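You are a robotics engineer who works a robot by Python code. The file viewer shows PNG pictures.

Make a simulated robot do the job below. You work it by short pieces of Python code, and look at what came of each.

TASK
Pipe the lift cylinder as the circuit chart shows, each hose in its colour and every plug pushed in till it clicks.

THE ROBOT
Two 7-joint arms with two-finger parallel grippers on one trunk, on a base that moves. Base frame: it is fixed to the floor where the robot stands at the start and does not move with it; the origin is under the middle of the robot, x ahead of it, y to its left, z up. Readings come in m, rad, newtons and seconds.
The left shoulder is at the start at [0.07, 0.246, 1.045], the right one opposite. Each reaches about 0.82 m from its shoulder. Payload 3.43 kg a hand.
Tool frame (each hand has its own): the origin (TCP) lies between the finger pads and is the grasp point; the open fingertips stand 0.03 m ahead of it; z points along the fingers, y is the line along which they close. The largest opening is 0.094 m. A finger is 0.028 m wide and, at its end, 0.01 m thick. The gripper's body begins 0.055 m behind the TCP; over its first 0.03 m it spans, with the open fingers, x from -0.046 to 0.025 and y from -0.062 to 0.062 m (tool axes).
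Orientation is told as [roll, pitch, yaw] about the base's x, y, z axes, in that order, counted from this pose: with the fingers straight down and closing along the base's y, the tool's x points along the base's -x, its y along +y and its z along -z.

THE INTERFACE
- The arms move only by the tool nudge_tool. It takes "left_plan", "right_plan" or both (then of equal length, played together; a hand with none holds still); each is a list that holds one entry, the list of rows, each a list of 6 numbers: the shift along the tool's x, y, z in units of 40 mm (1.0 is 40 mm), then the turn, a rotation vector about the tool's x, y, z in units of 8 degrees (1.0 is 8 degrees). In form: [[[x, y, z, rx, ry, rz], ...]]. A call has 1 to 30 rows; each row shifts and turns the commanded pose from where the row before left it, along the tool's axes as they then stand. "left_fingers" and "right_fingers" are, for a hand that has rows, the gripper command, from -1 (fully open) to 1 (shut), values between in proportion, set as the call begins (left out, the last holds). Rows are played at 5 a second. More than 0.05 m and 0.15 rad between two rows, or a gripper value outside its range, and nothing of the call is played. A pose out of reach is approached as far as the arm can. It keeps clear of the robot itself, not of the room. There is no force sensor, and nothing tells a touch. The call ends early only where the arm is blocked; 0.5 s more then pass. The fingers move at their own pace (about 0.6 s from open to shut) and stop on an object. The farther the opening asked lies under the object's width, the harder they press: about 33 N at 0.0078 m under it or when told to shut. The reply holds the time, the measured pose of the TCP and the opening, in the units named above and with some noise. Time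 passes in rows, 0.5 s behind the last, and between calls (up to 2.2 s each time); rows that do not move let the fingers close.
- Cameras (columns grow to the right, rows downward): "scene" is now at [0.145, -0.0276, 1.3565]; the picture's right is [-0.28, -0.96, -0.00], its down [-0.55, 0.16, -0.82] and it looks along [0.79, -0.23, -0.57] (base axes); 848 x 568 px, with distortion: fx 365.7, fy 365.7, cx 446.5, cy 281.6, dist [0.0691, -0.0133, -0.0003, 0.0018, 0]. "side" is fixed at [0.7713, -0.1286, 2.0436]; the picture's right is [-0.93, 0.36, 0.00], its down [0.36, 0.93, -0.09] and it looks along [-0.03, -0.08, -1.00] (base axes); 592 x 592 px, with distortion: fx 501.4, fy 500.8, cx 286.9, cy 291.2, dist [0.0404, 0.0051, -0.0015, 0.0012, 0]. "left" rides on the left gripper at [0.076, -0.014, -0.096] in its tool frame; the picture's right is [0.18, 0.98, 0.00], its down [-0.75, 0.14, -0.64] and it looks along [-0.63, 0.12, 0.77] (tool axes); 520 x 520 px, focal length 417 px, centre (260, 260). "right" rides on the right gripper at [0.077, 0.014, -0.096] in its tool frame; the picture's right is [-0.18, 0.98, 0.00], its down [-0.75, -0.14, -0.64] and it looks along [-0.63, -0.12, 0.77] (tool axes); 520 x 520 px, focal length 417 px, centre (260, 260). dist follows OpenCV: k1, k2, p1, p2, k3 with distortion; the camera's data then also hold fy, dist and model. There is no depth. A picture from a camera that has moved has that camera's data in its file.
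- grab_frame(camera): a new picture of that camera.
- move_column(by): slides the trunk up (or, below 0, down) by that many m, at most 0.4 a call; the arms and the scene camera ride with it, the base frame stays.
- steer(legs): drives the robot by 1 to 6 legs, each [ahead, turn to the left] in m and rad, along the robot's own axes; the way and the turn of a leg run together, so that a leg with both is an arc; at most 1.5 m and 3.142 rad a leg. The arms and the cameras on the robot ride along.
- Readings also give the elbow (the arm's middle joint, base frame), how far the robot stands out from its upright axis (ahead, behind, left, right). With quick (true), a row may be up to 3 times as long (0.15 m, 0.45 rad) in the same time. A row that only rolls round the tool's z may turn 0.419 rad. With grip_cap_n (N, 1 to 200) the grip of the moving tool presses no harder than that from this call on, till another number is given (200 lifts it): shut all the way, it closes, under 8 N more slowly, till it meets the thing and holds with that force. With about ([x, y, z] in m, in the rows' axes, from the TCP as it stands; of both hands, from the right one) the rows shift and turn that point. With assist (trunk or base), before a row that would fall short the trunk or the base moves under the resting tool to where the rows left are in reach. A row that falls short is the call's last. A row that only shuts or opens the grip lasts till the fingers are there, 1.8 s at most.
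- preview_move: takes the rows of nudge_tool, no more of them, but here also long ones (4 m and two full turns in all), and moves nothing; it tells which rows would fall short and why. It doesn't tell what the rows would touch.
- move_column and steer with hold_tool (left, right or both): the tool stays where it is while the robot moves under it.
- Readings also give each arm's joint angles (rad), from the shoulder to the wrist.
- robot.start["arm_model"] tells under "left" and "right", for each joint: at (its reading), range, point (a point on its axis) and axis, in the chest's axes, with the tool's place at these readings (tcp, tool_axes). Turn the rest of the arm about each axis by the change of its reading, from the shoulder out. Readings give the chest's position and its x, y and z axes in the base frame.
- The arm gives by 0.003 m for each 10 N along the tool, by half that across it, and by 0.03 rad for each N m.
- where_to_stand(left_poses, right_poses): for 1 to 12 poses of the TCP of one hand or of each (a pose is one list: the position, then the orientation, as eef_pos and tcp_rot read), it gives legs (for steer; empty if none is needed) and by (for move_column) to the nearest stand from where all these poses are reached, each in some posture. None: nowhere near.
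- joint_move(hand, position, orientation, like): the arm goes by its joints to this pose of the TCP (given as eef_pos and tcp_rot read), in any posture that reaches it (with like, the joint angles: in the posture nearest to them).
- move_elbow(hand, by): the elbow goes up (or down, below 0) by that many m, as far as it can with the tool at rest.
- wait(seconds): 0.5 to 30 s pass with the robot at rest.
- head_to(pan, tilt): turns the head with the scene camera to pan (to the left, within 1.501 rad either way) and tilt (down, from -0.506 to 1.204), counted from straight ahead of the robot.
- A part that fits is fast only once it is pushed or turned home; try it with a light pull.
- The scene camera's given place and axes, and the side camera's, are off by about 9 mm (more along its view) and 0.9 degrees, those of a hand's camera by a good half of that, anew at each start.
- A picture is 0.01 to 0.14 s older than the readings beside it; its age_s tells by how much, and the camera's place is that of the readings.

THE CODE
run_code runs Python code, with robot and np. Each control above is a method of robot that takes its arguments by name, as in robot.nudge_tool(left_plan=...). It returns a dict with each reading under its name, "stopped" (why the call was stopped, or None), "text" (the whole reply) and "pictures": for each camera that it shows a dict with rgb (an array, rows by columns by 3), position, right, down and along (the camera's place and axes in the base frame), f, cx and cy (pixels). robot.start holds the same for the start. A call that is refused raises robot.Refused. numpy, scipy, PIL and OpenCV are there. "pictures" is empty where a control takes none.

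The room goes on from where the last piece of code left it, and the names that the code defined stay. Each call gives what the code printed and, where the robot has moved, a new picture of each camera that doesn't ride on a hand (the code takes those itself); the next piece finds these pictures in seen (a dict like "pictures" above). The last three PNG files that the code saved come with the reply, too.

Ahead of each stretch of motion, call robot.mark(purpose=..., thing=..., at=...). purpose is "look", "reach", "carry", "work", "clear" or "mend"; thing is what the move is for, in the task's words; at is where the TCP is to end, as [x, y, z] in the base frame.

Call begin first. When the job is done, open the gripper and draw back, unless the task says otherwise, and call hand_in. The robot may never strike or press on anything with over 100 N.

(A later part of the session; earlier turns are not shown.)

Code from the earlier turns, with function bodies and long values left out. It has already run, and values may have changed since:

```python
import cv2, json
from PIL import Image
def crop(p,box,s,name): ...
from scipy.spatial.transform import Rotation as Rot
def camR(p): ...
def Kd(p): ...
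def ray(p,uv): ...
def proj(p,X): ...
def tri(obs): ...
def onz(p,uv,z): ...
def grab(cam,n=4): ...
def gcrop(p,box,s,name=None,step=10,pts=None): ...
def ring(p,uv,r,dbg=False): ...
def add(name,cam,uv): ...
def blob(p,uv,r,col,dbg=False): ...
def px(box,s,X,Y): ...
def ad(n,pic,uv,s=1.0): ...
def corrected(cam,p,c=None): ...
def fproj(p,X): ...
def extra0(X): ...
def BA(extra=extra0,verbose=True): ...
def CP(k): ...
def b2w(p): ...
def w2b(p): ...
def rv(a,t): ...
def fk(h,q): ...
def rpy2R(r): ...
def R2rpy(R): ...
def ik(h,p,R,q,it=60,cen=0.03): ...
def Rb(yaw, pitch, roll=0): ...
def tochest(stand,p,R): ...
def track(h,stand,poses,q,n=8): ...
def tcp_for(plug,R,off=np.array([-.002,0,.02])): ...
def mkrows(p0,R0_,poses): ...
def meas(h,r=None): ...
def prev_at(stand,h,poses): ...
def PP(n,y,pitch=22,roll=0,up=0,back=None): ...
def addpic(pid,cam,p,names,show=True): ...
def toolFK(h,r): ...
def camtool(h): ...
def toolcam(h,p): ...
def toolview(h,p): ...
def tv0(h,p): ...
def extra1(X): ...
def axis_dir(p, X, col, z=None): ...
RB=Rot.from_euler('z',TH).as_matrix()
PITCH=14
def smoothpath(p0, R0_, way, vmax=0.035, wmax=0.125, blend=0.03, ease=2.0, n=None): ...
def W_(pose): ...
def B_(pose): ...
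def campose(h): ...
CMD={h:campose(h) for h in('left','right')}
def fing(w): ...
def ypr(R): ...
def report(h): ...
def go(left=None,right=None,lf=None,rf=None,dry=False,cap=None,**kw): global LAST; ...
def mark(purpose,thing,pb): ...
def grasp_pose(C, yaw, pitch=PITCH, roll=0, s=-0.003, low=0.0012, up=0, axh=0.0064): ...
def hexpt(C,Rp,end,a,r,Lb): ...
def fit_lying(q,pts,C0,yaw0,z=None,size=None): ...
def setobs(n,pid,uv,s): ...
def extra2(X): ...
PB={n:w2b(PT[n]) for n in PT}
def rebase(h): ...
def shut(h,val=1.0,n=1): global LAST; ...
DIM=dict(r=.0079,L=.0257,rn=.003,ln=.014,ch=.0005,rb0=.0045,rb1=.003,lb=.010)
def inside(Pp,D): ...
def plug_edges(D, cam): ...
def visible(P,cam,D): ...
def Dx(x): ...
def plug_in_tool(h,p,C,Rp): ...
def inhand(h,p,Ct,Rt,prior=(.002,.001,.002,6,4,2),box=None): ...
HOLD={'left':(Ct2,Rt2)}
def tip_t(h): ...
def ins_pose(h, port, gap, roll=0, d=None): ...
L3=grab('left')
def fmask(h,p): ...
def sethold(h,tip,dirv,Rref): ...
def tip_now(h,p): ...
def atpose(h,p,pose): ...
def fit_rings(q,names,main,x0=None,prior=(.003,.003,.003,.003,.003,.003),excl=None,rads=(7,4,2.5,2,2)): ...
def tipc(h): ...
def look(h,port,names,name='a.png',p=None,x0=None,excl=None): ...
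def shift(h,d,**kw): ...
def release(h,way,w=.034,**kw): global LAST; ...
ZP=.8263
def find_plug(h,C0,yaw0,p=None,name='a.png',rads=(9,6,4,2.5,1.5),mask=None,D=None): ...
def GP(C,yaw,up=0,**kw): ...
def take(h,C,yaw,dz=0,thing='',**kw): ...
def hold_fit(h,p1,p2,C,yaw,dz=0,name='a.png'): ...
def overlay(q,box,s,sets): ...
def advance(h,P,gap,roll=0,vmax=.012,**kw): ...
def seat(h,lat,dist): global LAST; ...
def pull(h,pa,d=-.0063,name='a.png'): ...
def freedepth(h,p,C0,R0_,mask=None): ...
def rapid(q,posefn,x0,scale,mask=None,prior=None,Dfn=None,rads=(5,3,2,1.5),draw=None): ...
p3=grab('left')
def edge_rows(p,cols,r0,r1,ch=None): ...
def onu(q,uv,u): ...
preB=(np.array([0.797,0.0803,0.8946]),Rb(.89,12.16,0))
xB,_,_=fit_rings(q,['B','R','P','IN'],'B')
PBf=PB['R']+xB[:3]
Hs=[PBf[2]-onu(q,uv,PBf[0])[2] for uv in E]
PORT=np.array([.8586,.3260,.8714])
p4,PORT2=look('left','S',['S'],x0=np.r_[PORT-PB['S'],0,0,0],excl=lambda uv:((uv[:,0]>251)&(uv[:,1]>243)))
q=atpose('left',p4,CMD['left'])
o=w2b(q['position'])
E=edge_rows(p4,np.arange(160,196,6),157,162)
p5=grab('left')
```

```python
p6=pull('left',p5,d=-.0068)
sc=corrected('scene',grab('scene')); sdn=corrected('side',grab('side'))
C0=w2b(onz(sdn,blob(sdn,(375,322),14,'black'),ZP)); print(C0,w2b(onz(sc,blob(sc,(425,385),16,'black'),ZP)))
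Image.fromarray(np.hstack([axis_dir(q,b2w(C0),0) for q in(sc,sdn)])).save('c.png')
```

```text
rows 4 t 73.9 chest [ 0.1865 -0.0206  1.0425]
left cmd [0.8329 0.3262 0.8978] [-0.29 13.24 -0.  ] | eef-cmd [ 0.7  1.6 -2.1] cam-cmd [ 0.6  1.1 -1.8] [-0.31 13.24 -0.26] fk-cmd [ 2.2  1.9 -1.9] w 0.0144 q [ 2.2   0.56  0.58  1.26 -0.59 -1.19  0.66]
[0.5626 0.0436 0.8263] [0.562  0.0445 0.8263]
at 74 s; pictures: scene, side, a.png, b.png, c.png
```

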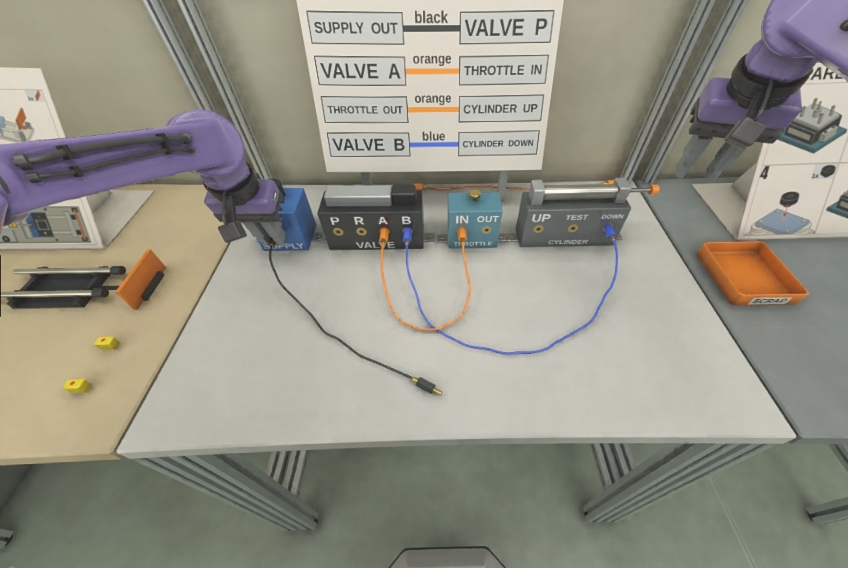

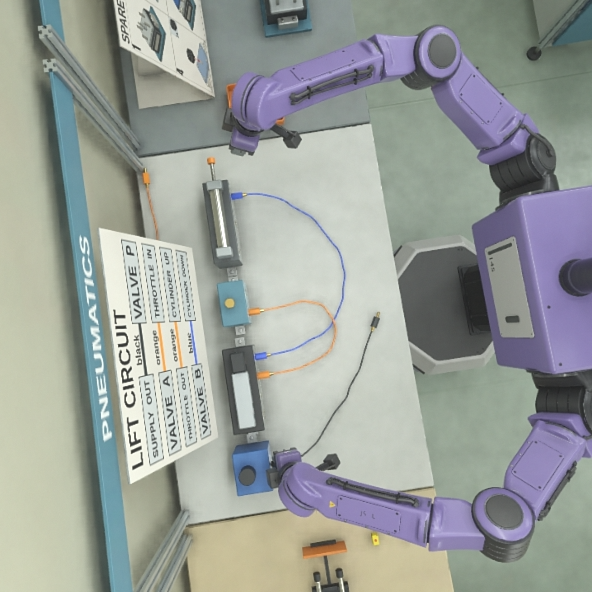

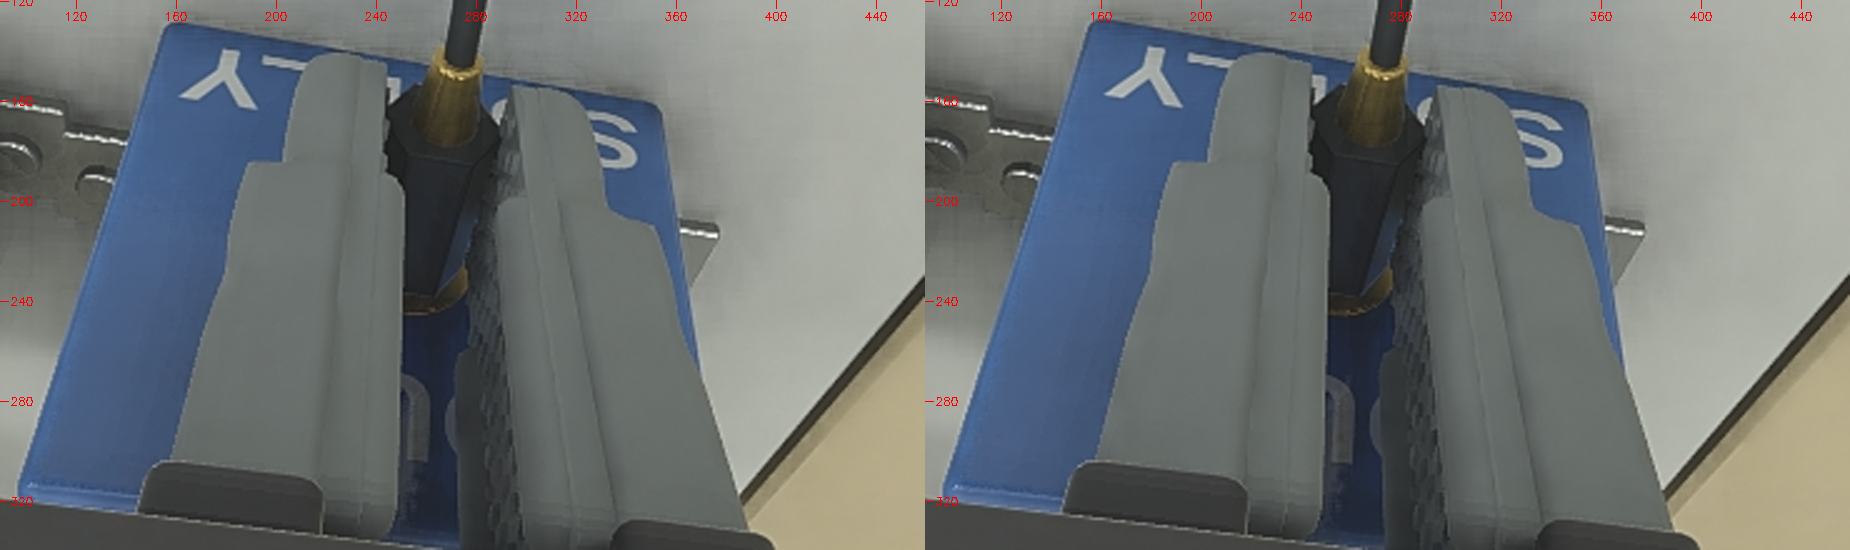

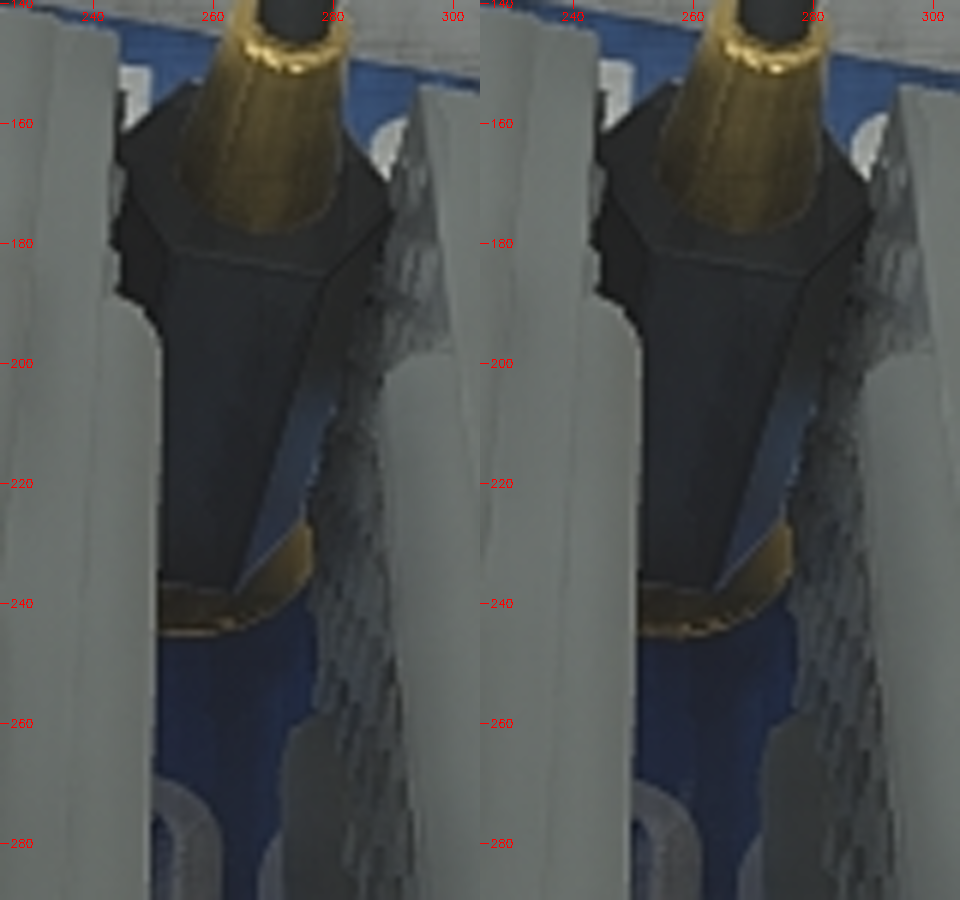

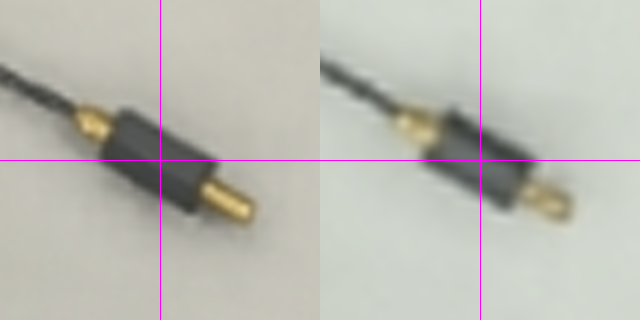

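```python
def free_mask(h):
    m=np.ones((520,520),np.uint8)
    if h=='left':
        cv2.fillPoly(m,[np.array([(0,303),(140,318),(146,298),(178,235),(185,180),(199,178),(202,148),(218,135),(250,138),(255,0),(300,0),(300,148),(325,152),(336,175),(338,198),(357,206),(362,240),(395,325),(408,335),(412,350),(520,364),(520,520),(0,520)])],0)
    else:
        cv2.fillPoly(m,[np.array([(0,407),(120,395),(126,368),(138,362),(170,238),(188,232),(195,190),(208,179),(226,177),(215,0),(275,0),(275,167),(300,164),(318,178),(322,212),(337,212),(366,338),(377,346),(380,366),(520,350),(520,520),(0,520)])],0)
    return m
def travel(h,pa,pose_a,pb,pose_b,u,vr,zr):
    qa=atpose(h,pa,pose_a); V,Z=np.meshgrid(np.arange(*vr,.0004),np.arange(*zr,.0004)); X=np.c_[np.full(V.size,u),V.ravel(),Z.ravel()]@RB.T
    m=free_mask(h)
    def feat(p):
        g=cv2.GaussianBlur(p['rgb'].astype(np.float32)[...,0],(0,0),1.0); return np.log(g+10)
    def samp(im,uv,fl=cv2.INTER_CUBIC): return cv2.remap(im,uv[:,0].astype(np.float32).reshape(V.shape),uv[:,1].astype(np.float32).reshape(V.shape),fl)
    hp=lambda a:a-cv2.GaussianBlur(a,(0,0),4)
    fa,fb=feat(pa),feat(pb); ua=fproj(qa,X); A=hp(samp(fa,ua)); 
    def qb(x): return atpose(h,pb,(pose_b[0]+RB@x[:3],Rot.from_rotvec(RB@x[3:]).as_matrix()@pose_b[1]))
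    ok=cv2.erode(samp(m,ua,cv2.INTER_NEAREST)&samp(m,fproj(qb(np.zeros(6)),X),cv2.INTER_NEAREST),np.ones((13,13),np.uint8))>0
    def res(x): return np.r_[(hp(samp(fb,fproj(qb(x),X)))-A)[ok]/.15,np.tile(x[3:]/.008/10,100)]
    best=None
    for du in(-.005,-.002,0,.002):
        x=np.array([du,0,0,0,0,0.])
        for it in range(12):
            r=res(x); J=np.array([(res(x+e*s)-res(x-e*s))/(2*s) for e,s in zip(np.eye(6),[1e-4]*3+[1e-3]*3)]).T; w=1/(1+r*r); x=x-np.linalg.solve(J.T@(J*w[:,None]),J.T@(w*r))
        c=np.log1p(res(x)**2).mean()
        if best is None or c<best[0]: best=(c,x)
    x=best[1]; t=B_(pose_b); dt=x[:3]+np.cross(x[3:],t[1]@tip_t(h))
    print('cost %.3f n %d'%(best[0],ok.sum()),'tcp off mm',np.round(x[:3]*1e3,2),'rot deg',np.round(np.degrees(x[3:]),2),'tip off',np.round(dt*1e3,2)); return x
c6=CMD['left']; b=B_(c6); c5=W_((b[0]+[.0068,0,0],b[1])); c4=W_((b[0]-[.0135,.0003,-.0001],b[1]))
travel('left',p4,c4,p5,c5,.8597,(.279,.374),(.819,.915)); travel('left',p4,c4,p6,c6,.8597,(.279,.374),(.819,.915));
```

```text
cost 0.052 n 8536 tcp off mm [-4.73  0.45  0.95] rot deg [-0.23  0.92 -0.23] tip off [-5.16  0.2   0.37]
cost 0.052 n 8536 tcp off mm [1.93 0.41 0.6 ] rot deg [-0.25  0.33 -0.18] tip off [1.78 0.19 0.39]
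at 74 s; pictures: none, as the robot has not moved
```

```python
c=B_(CMD['left']); mark('clear','black hose, left plug',c[0]+[-.012,0,.045])
release('left',[(c[0]+[-.012,0,.045],c[1])],w=.034,ease=1.5)
C0=np.array([.5622,.0437,ZP]); hv=GP(C0,-121,up=.035)
mark('reach','black hose, right plug',GP(C0,-121)[0])
if go(left=[(np.array([.68,.19,.96]),Rb(-65,PITCH)),(hv[0]+[.004,.005,.025],hv[1]),hv]):
    C,yaw,p=find_plug('left',C0,-121)
```

```text
rows 4 t 75.5
left cmd [0.8209 0.3262 0.9428] [-0.29 13.24 -0.  ] | eef-cmd [ 0.  1. -0.] cam-cmd [-1.4  0.9 -1.7] [-0.39 13.14 -0.28] fk-cmd [ 0.2  0.7 -0.9] w 0.0345 q [ 2.32  0.57  0.56  1.31 -0.53 -1.28  0.7 ]
rows 20 t 79.9 chest [ 0.1862 -0.0194  1.0447]
left cmd [0.5675 0.0525 0.8876] [-121.   14.    0.] | eef-cmd [0.4 2.5 0.2] cam-cmd [-0.1  2.1 -0.8] [-121.23   13.93   -0.14] fk-cmd [1.  2.6 0.4] w 0.0345 q [ 2.14  0.55  1.09  2.04 -0.65 -1.26 -0.53]
plug [   0.5614    0.0429 -120.5483    0.8263] res 0.41 n 101
at 80 s; pictures: scene, side, a.png
```

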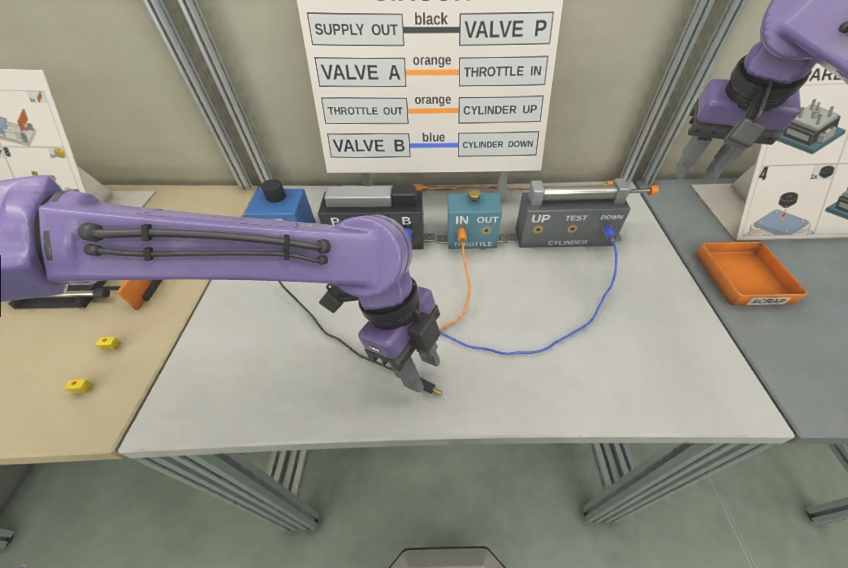

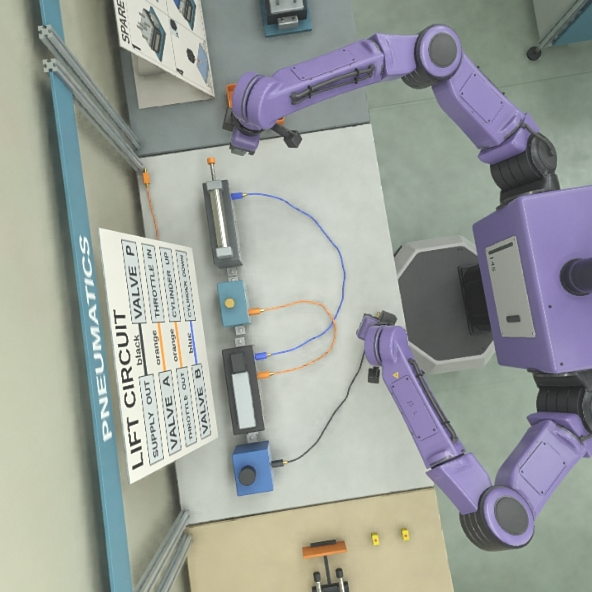

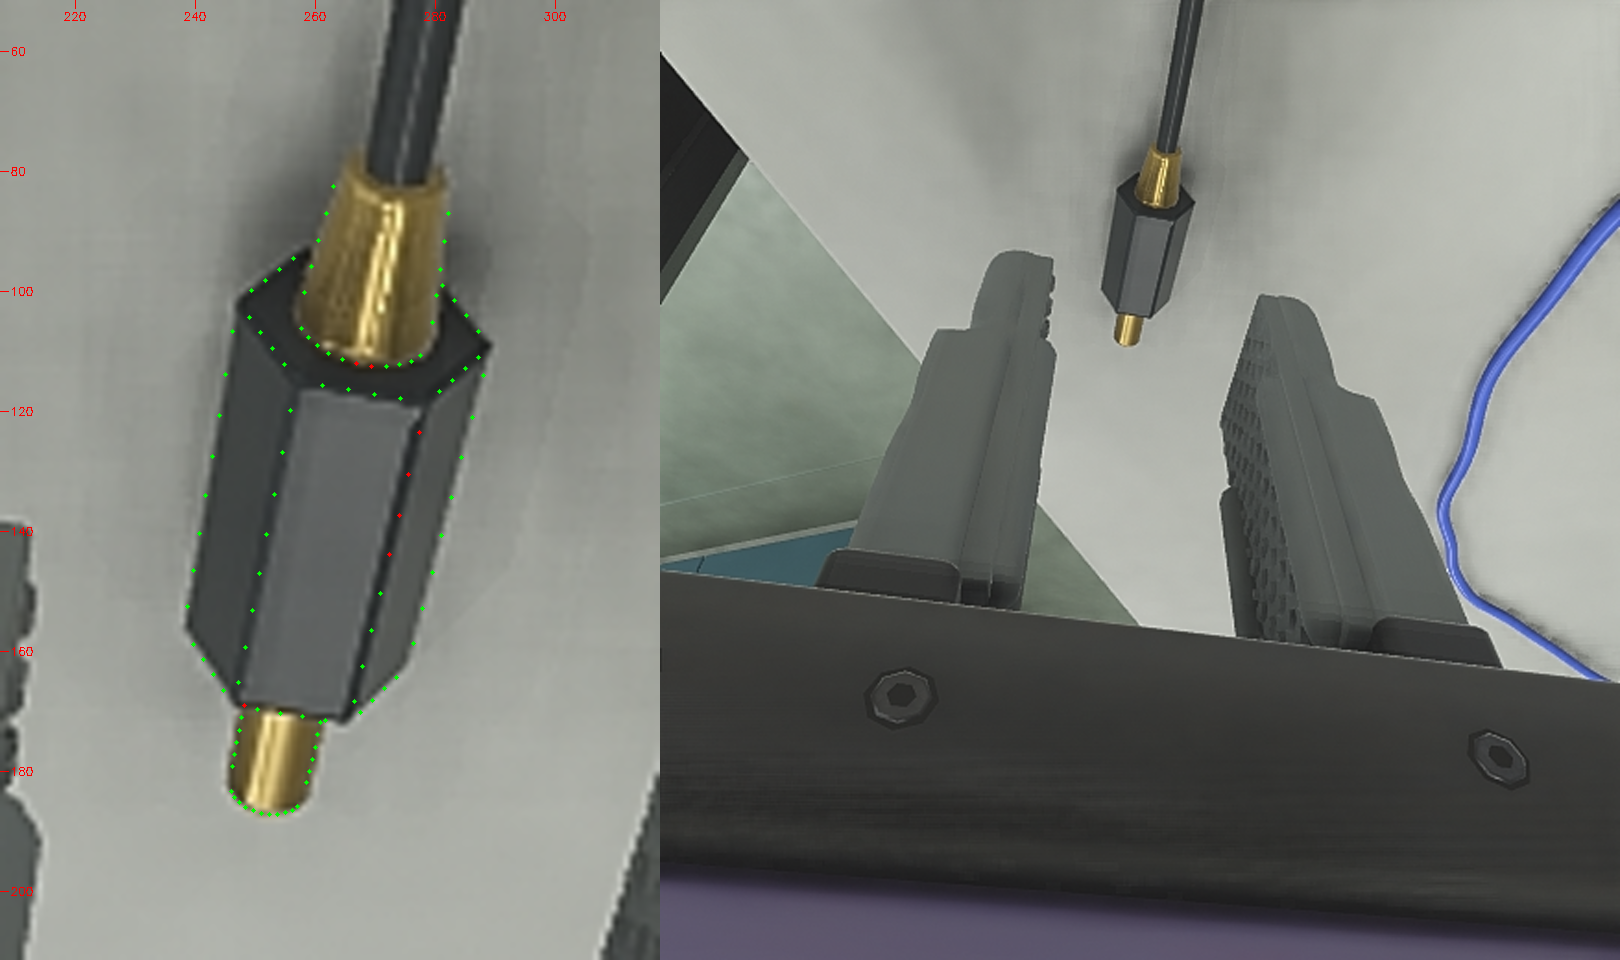

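```python
p1,p2=take('left',C,yaw,dz=-.0002,s=-.0036,thing='black hose, right plug')
hold_fit('left',p1,p2,C,yaw,dz=-.0002)
```

```text
rows 4 t 81.1 chest [ 0.1867 -0.0206  1.0459]
left cmd [0.567  0.0523 0.8524] [-120.55   14.      0.  ] | eef-cmd [0.2 1.  0.3] cam-cmd [ 0.3  1.9 -0.3] [-120.49   13.95   -0.24] fk-cmd [1.9 1.3 0.2] w 0.0345 q [ 2.06  0.54  1.06  2.05 -0.76 -1.19 -0.52]
t 81.6 None
left cmd [0.567  0.0523 0.8524] [-120.55   14.      0.  ] | eef-cmd [0.4 1.  0.2] cam-cmd [ 0.5  2.  -0.4] [-120.48   13.95   -0.24] fk-cmd [2.1 1.  0.2] w 0.0143 q [ 2.06  0.54  1.06  2.05 -0.76 -1.19 -0.52]
open [   0.5616    0.044  -120.4735    0.8261] 0.3901553990431865 103
tool [-0.0032 -0.0004  0.028 ] [-0.9703  0.0013  0.2419]
in hand: shift mm [0.03 0.64 0.07] turn [ 0.3 -0.1 -0.1] res 0.23 n 59 C [-0.0032  0.0003  0.0279] dir [-0.9709 -0.0004  0.2395]
tip [-0.0289  0.0003  0.0342]
at 82 s; pictures: scene, side, a.png
```

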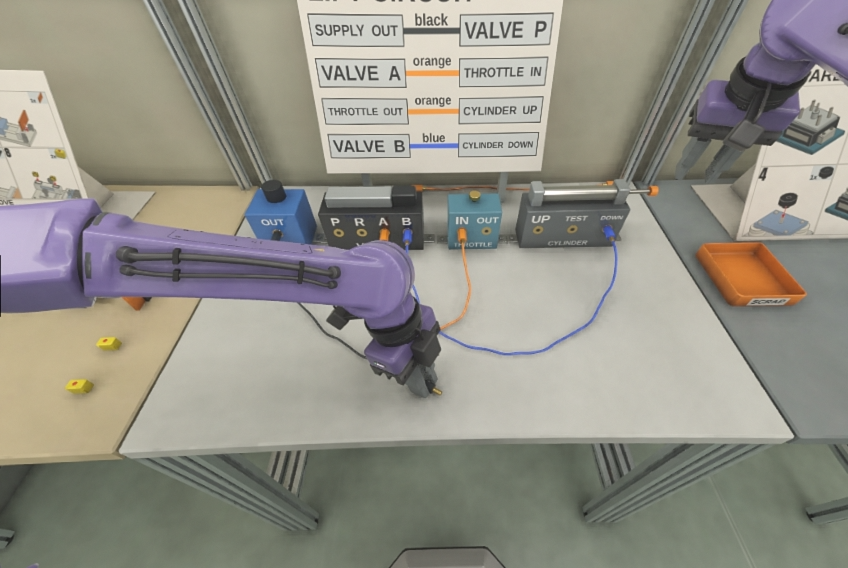

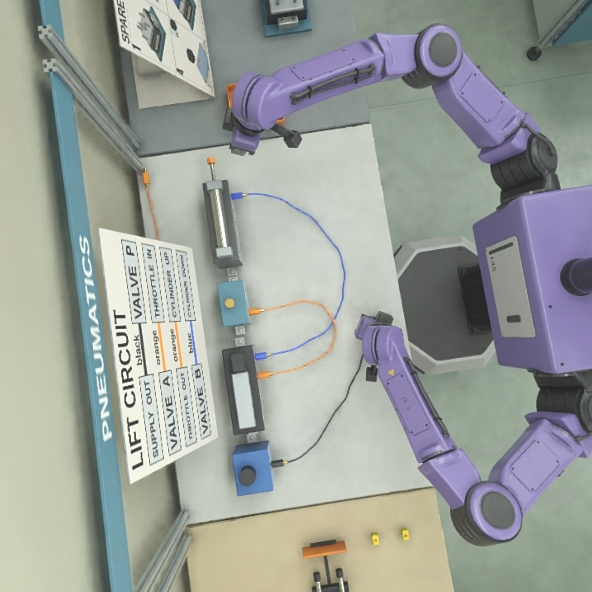

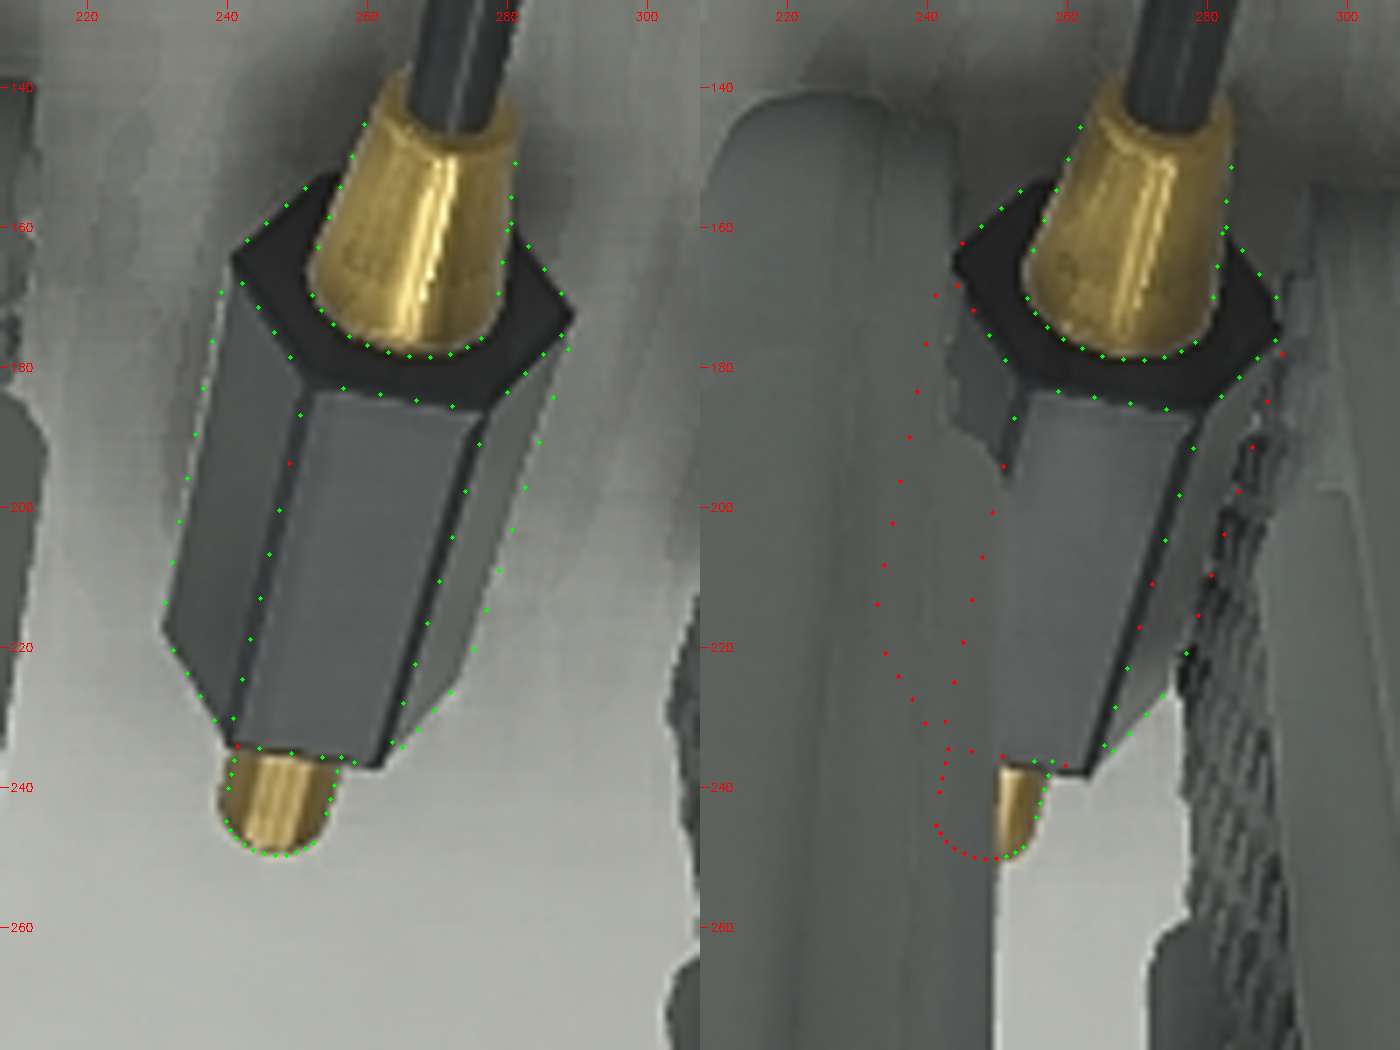

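```python
OFFL=np.array([-.0002,.0008,.0015])
pre=ins_pose('left','P',.018,d=OFFL); c=B_(CMD['left'])
mark('carry','black hose, right plug to VALVE P',pre[0])
go(left=[(c[0]+[.015,.02,.04],Rb(-112,PITCH)),(np.array([.64,.14,.91]),Rb(-62,PITCH)),(np.array([.735,.20,.905]),Rb(-14,PITCH)),pre],vmax=.03)
p3=grab('left'); H0=HOLD['left']; C2,R2,im=inhand('left',p3,*HOLD['left'],prior=(.002,.002,.0002,6,2,2)); HOLD['left']=(C2,R2); print(tip_t('left'))
_,PORT=look('left','P',['P','R','A','S'],p=p3,x0=np.r_[OFFL,0,0,0],excl=lambda uv:((uv[:,0]>251)&(uv[:,1]>250))|((uv[:,0]<170)&(uv[:,0]>80)))
Image.fromarray(np.hstack([gcrop(p2,(220,125,310,275),7,step=20),gcrop(p3,(220,125,310,275),7,step=20)])).save('b.png')
```

```text
rows 20 t 86.1 chest [ 0.1844 -0.0204  1.045 ]
left cmd [0.8052 0.213  0.8963] [ 0.02 13.86  0.  ] | eef-cmd [-0.7  0.9 -1.6] cam-cmd [-0.9 -0.2 -1.8] [-0.16 13.89 -0.29] fk-cmd [-1.8  0.8 -0.8] w 0.0143 q [ 2.28  0.38  0.58  1.45 -0.61 -1.08  0.91]
in hand: shift mm [ 0.   -0.02 -0.01] turn [-0.5 -1.  -0.4] res 0.29 n 57 C [-0.0032  0.0002  0.0279] dir [-0.975  -0.0082  0.222 ]
[-0.0291  0.      0.0338]
rings ['P', 'R', 'A', 'S'] offset mm/mrad [1.07 0.86 0.87 1.88 0.08 0.11] +- [0.14 0.04 0.1 ] res 0.11 n [32 90  0 44]
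port [0.8608 0.2134 0.8693] tip-port mm [-19.28  -0.29   1.1 ] dir [ 0.9998 -0.0078  0.0179]
at 86 s; pictures: scene, side, a.png, b.png
```

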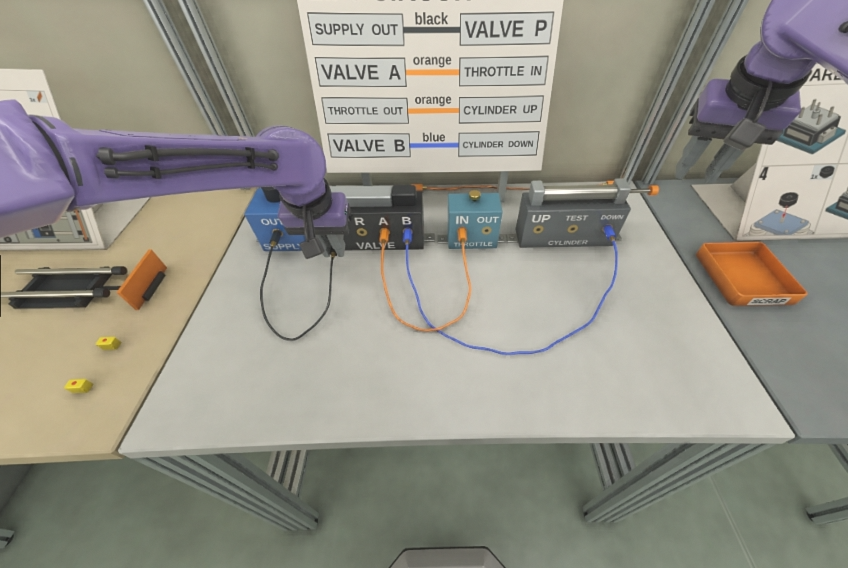

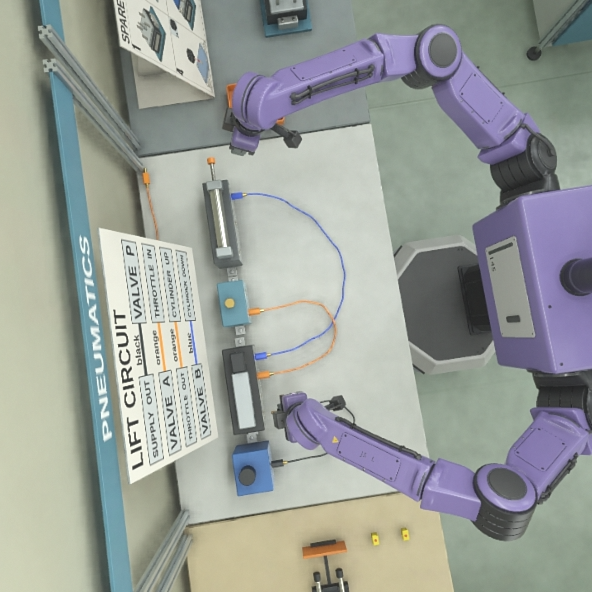

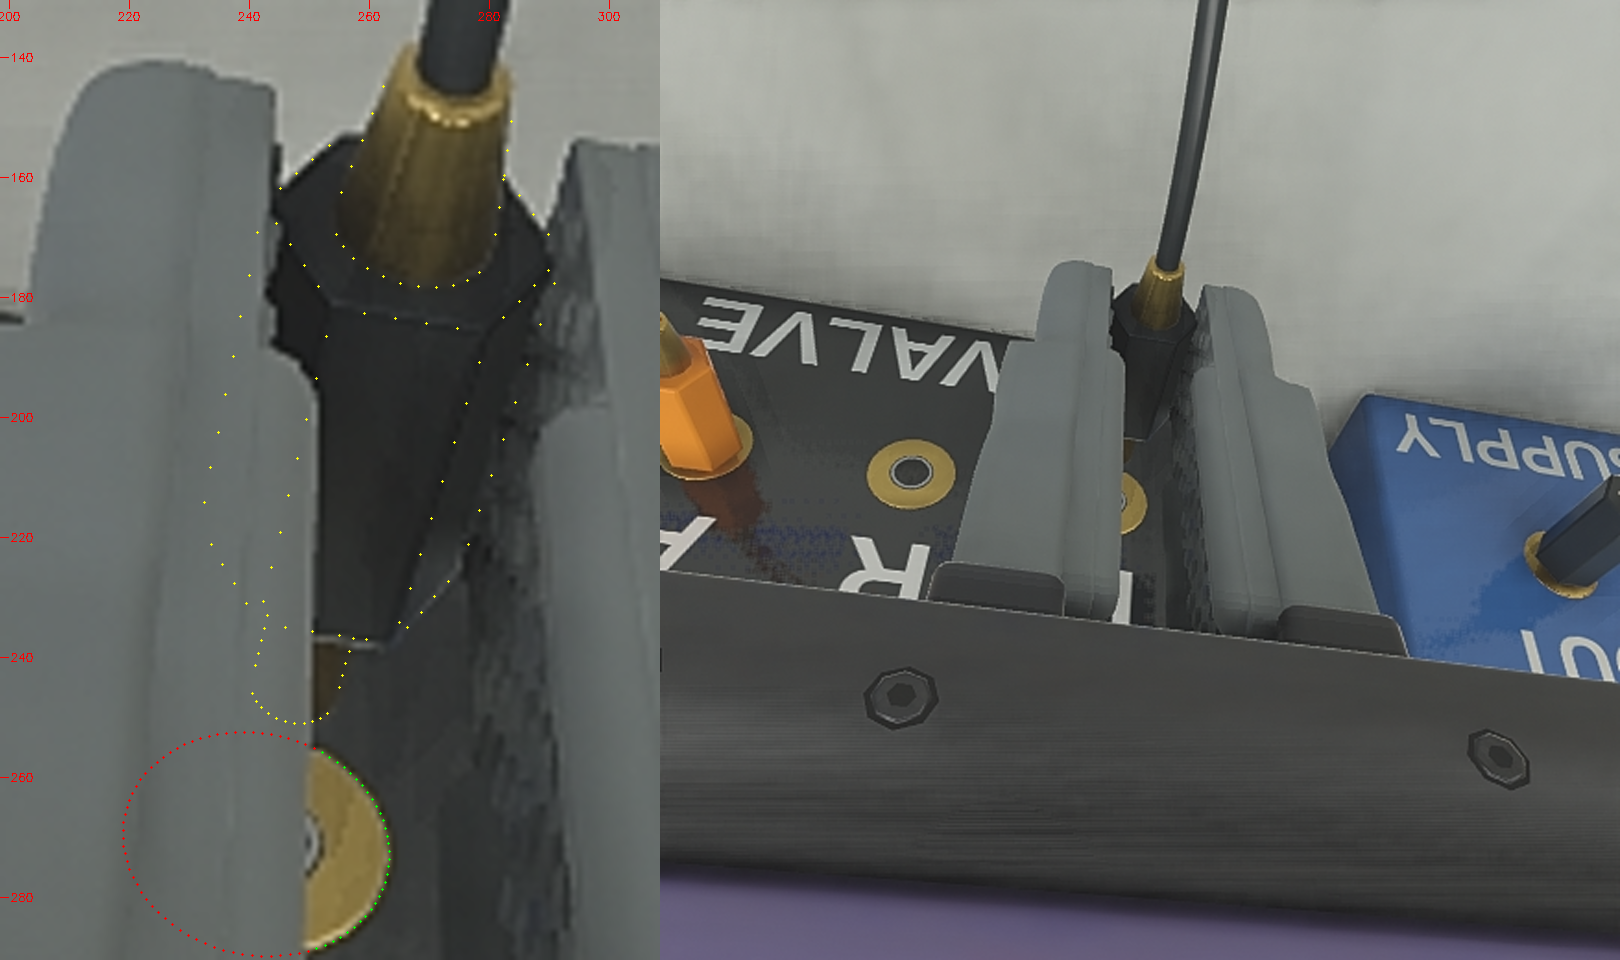

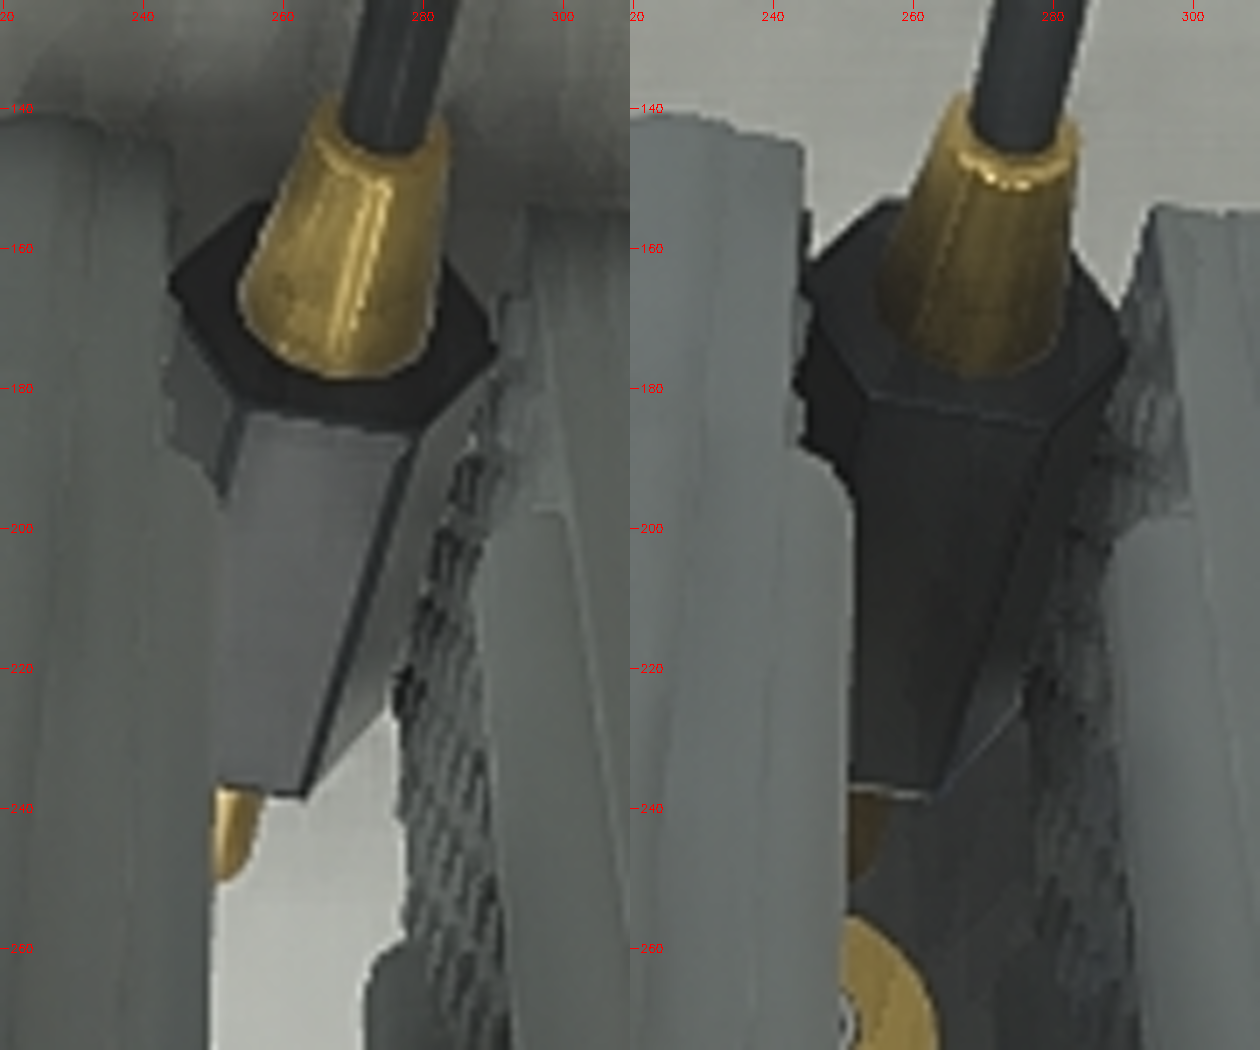

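```python
sethold('left',[-.0290,.0001,.0341],[-.973,-.005,.232],HOLD['left'][1])
mark('work','black hose, right plug into VALVE P',ins_pose('left',PORT,-.013)[0])
advance('left',PORT,.003)
p4,PORT2=look('left','P',['P','R','S'],x0=np.r_[PORT-PB['P'],0,0,0],excl=lambda uv:((uv[:,0]>251)&(uv[:,1]>243))|((uv[:,0]<170)&(uv[:,0]>80))); c4=CMD['left']
gcrop(p3,(420,220,520,340),8,'b.png',20)
```

```text
rows 3 t 87.1 chest [ 0.1844 -0.0205  1.045 ]
left cmd [0.8216 0.2131 0.8958] [ 0.29 13.41  0.  ] | eef-cmd [ 1.4  0.2 -1.7] cam-cmd [-0.3  0.1 -2. ] [ 0.31 13.3  -0.21] fk-cmd [-0.6 -0.2  0.2] w 0.0143 q [ 2.22  0.35  0.6   1.34 -0.56 -1.12  0.88]
rings ['P', 'R', 'S'] offset mm/mrad [ 0.43  1.58  0.75  2.61 -0.33 -2.14] +- [0.13 0.04 0.1 ] res 0.12 n [24 90 28]
port [0.8601 0.2141 0.8692] tip-port mm [-2.35 -0.71  0.12] dir [ 1. -0.  0.]
at 87 s; pictures: scene, side, a.png, b.png
```

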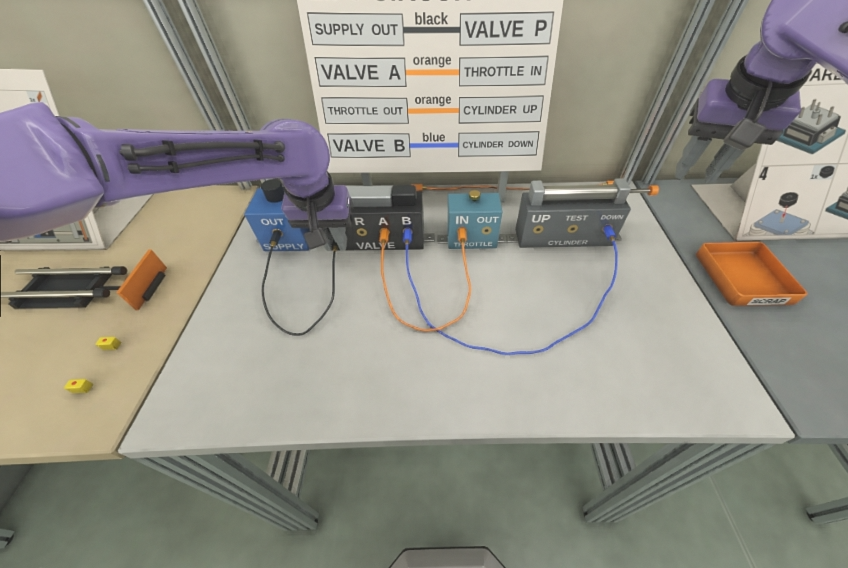

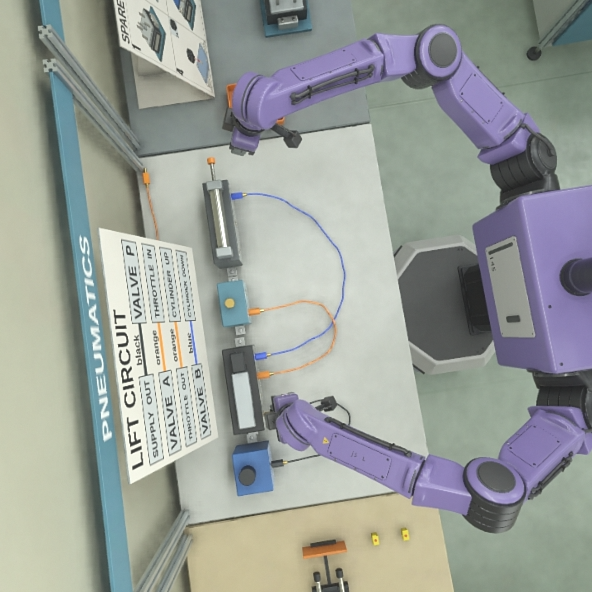

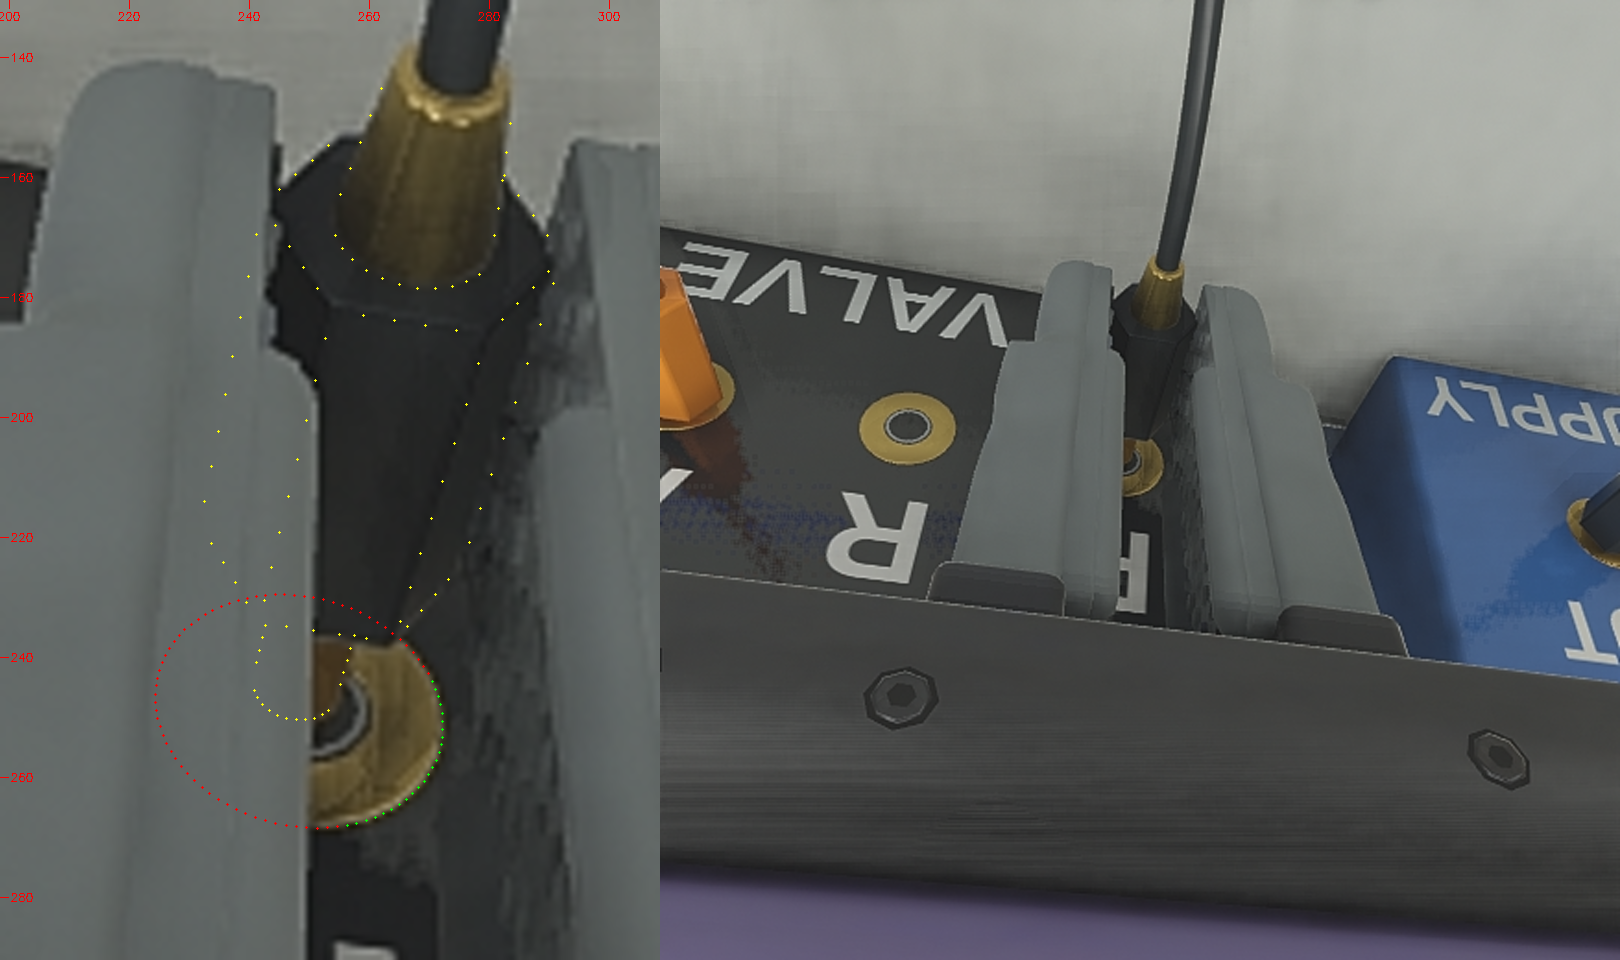

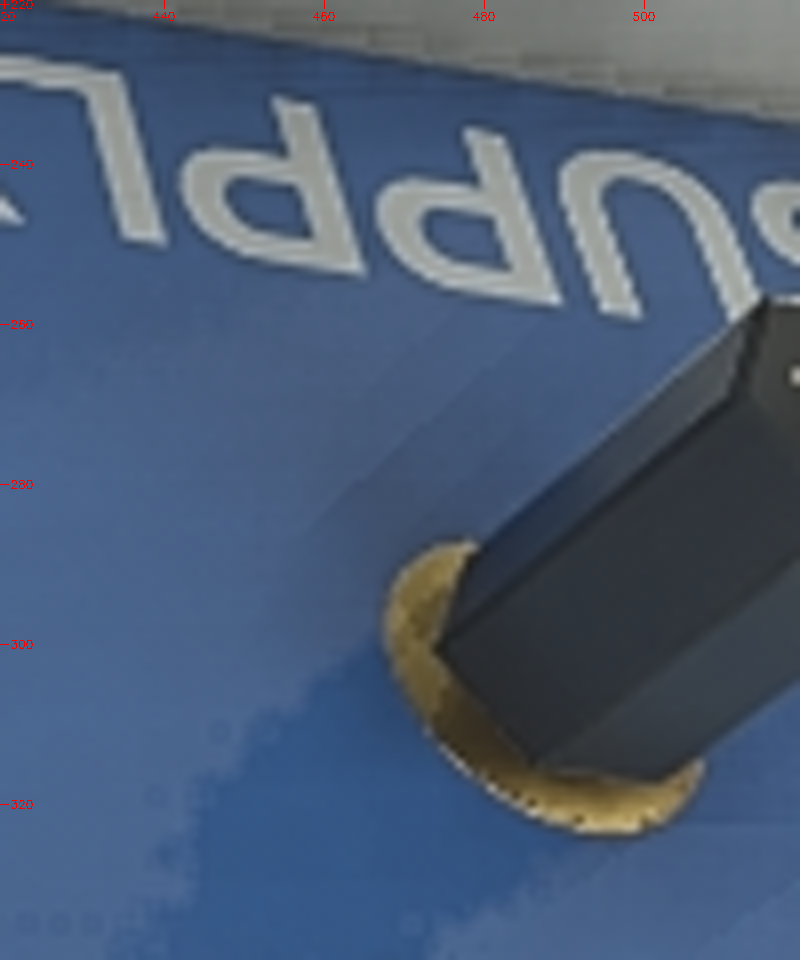

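```python
seat('left',(.0007,0),.0190); c5=CMD['left']
p5=grab('left'); Image.fromarray(np.hstack([gcrop(p5,(220,140,310,290),6,step=20),cv2.resize(p5['rgb'],(900,900),interpolation=cv2.INTER_CUBIC)])).save('a.png')
travel('left',p4,c4,p5,c5,.8601,(.12,.24),(.819,.915))
def seated(q,P,name,box,s=7):
    pf=lambda x:(b2w(P+[-.013-x[0],x[1],x[2]]),RB@Rot.from_rotvec(np.radians(x[3:6])).as_matrix())
    D=dict(DIM,L=.0258,r=.0079,ln=.0001)
    x,e,n,im=rapid(q,pf,np.zeros(6),[1e-3]*3+[1]*3,prior=np.array([.003,.0004,.0004,5,1.5,1.5]),Dfn=lambda x:D,draw=(box,s),mask=lambda uv:(uv>3).all(1)&(uv<516).all(1),rads=(6,4,2.5,1.5))
    print(name,'gap, side, up mm',np.round(x[:3]*1e3,2),np.round(x[3:],1),e,n); return im
q=atpose('left',p3,W_(pre)); off=PORT-PB['P']
Image.fromarray(np.hstack([seated(q,PB['S']+off,'S',(440,230,520,350)),seated(q,PB['A']+off,'A',(0,160,80,280))])).save('b.png')
```

```text
None 88.9 [0.1844, -0.0196, 1.0446]
left cmd [0.8406 0.2138 0.8958] [ 0.29 13.41  0.  ] | eef-cmd [-3.8  1.2  0. ] cam-cmd [-5.9  1.  -0.4] [ 0.16 12.67 -0.18] fk-cmd [-3.2  1.   0.5] w 0.0143 q [ 2.17  0.32  0.61  1.23 -0.52 -1.18  0.84]
cost 0.018 n 27680 tcp off mm [-4.01  0.03  0.73] rot deg [-0.07  0.7  -0.05] tip off [-4.33 -0.04  0.28]
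S gap, side, up mm [1.28 0.1  0.01] [1.6 0.2 0.7] 0.24223580487603602 38
A gap, side, up mm [0.61 0.21 0.05] [-2.9  0.6 -0.4] 0.34238056114996734 59
at 89 s; pictures: scene, side, a.png, b.png
```

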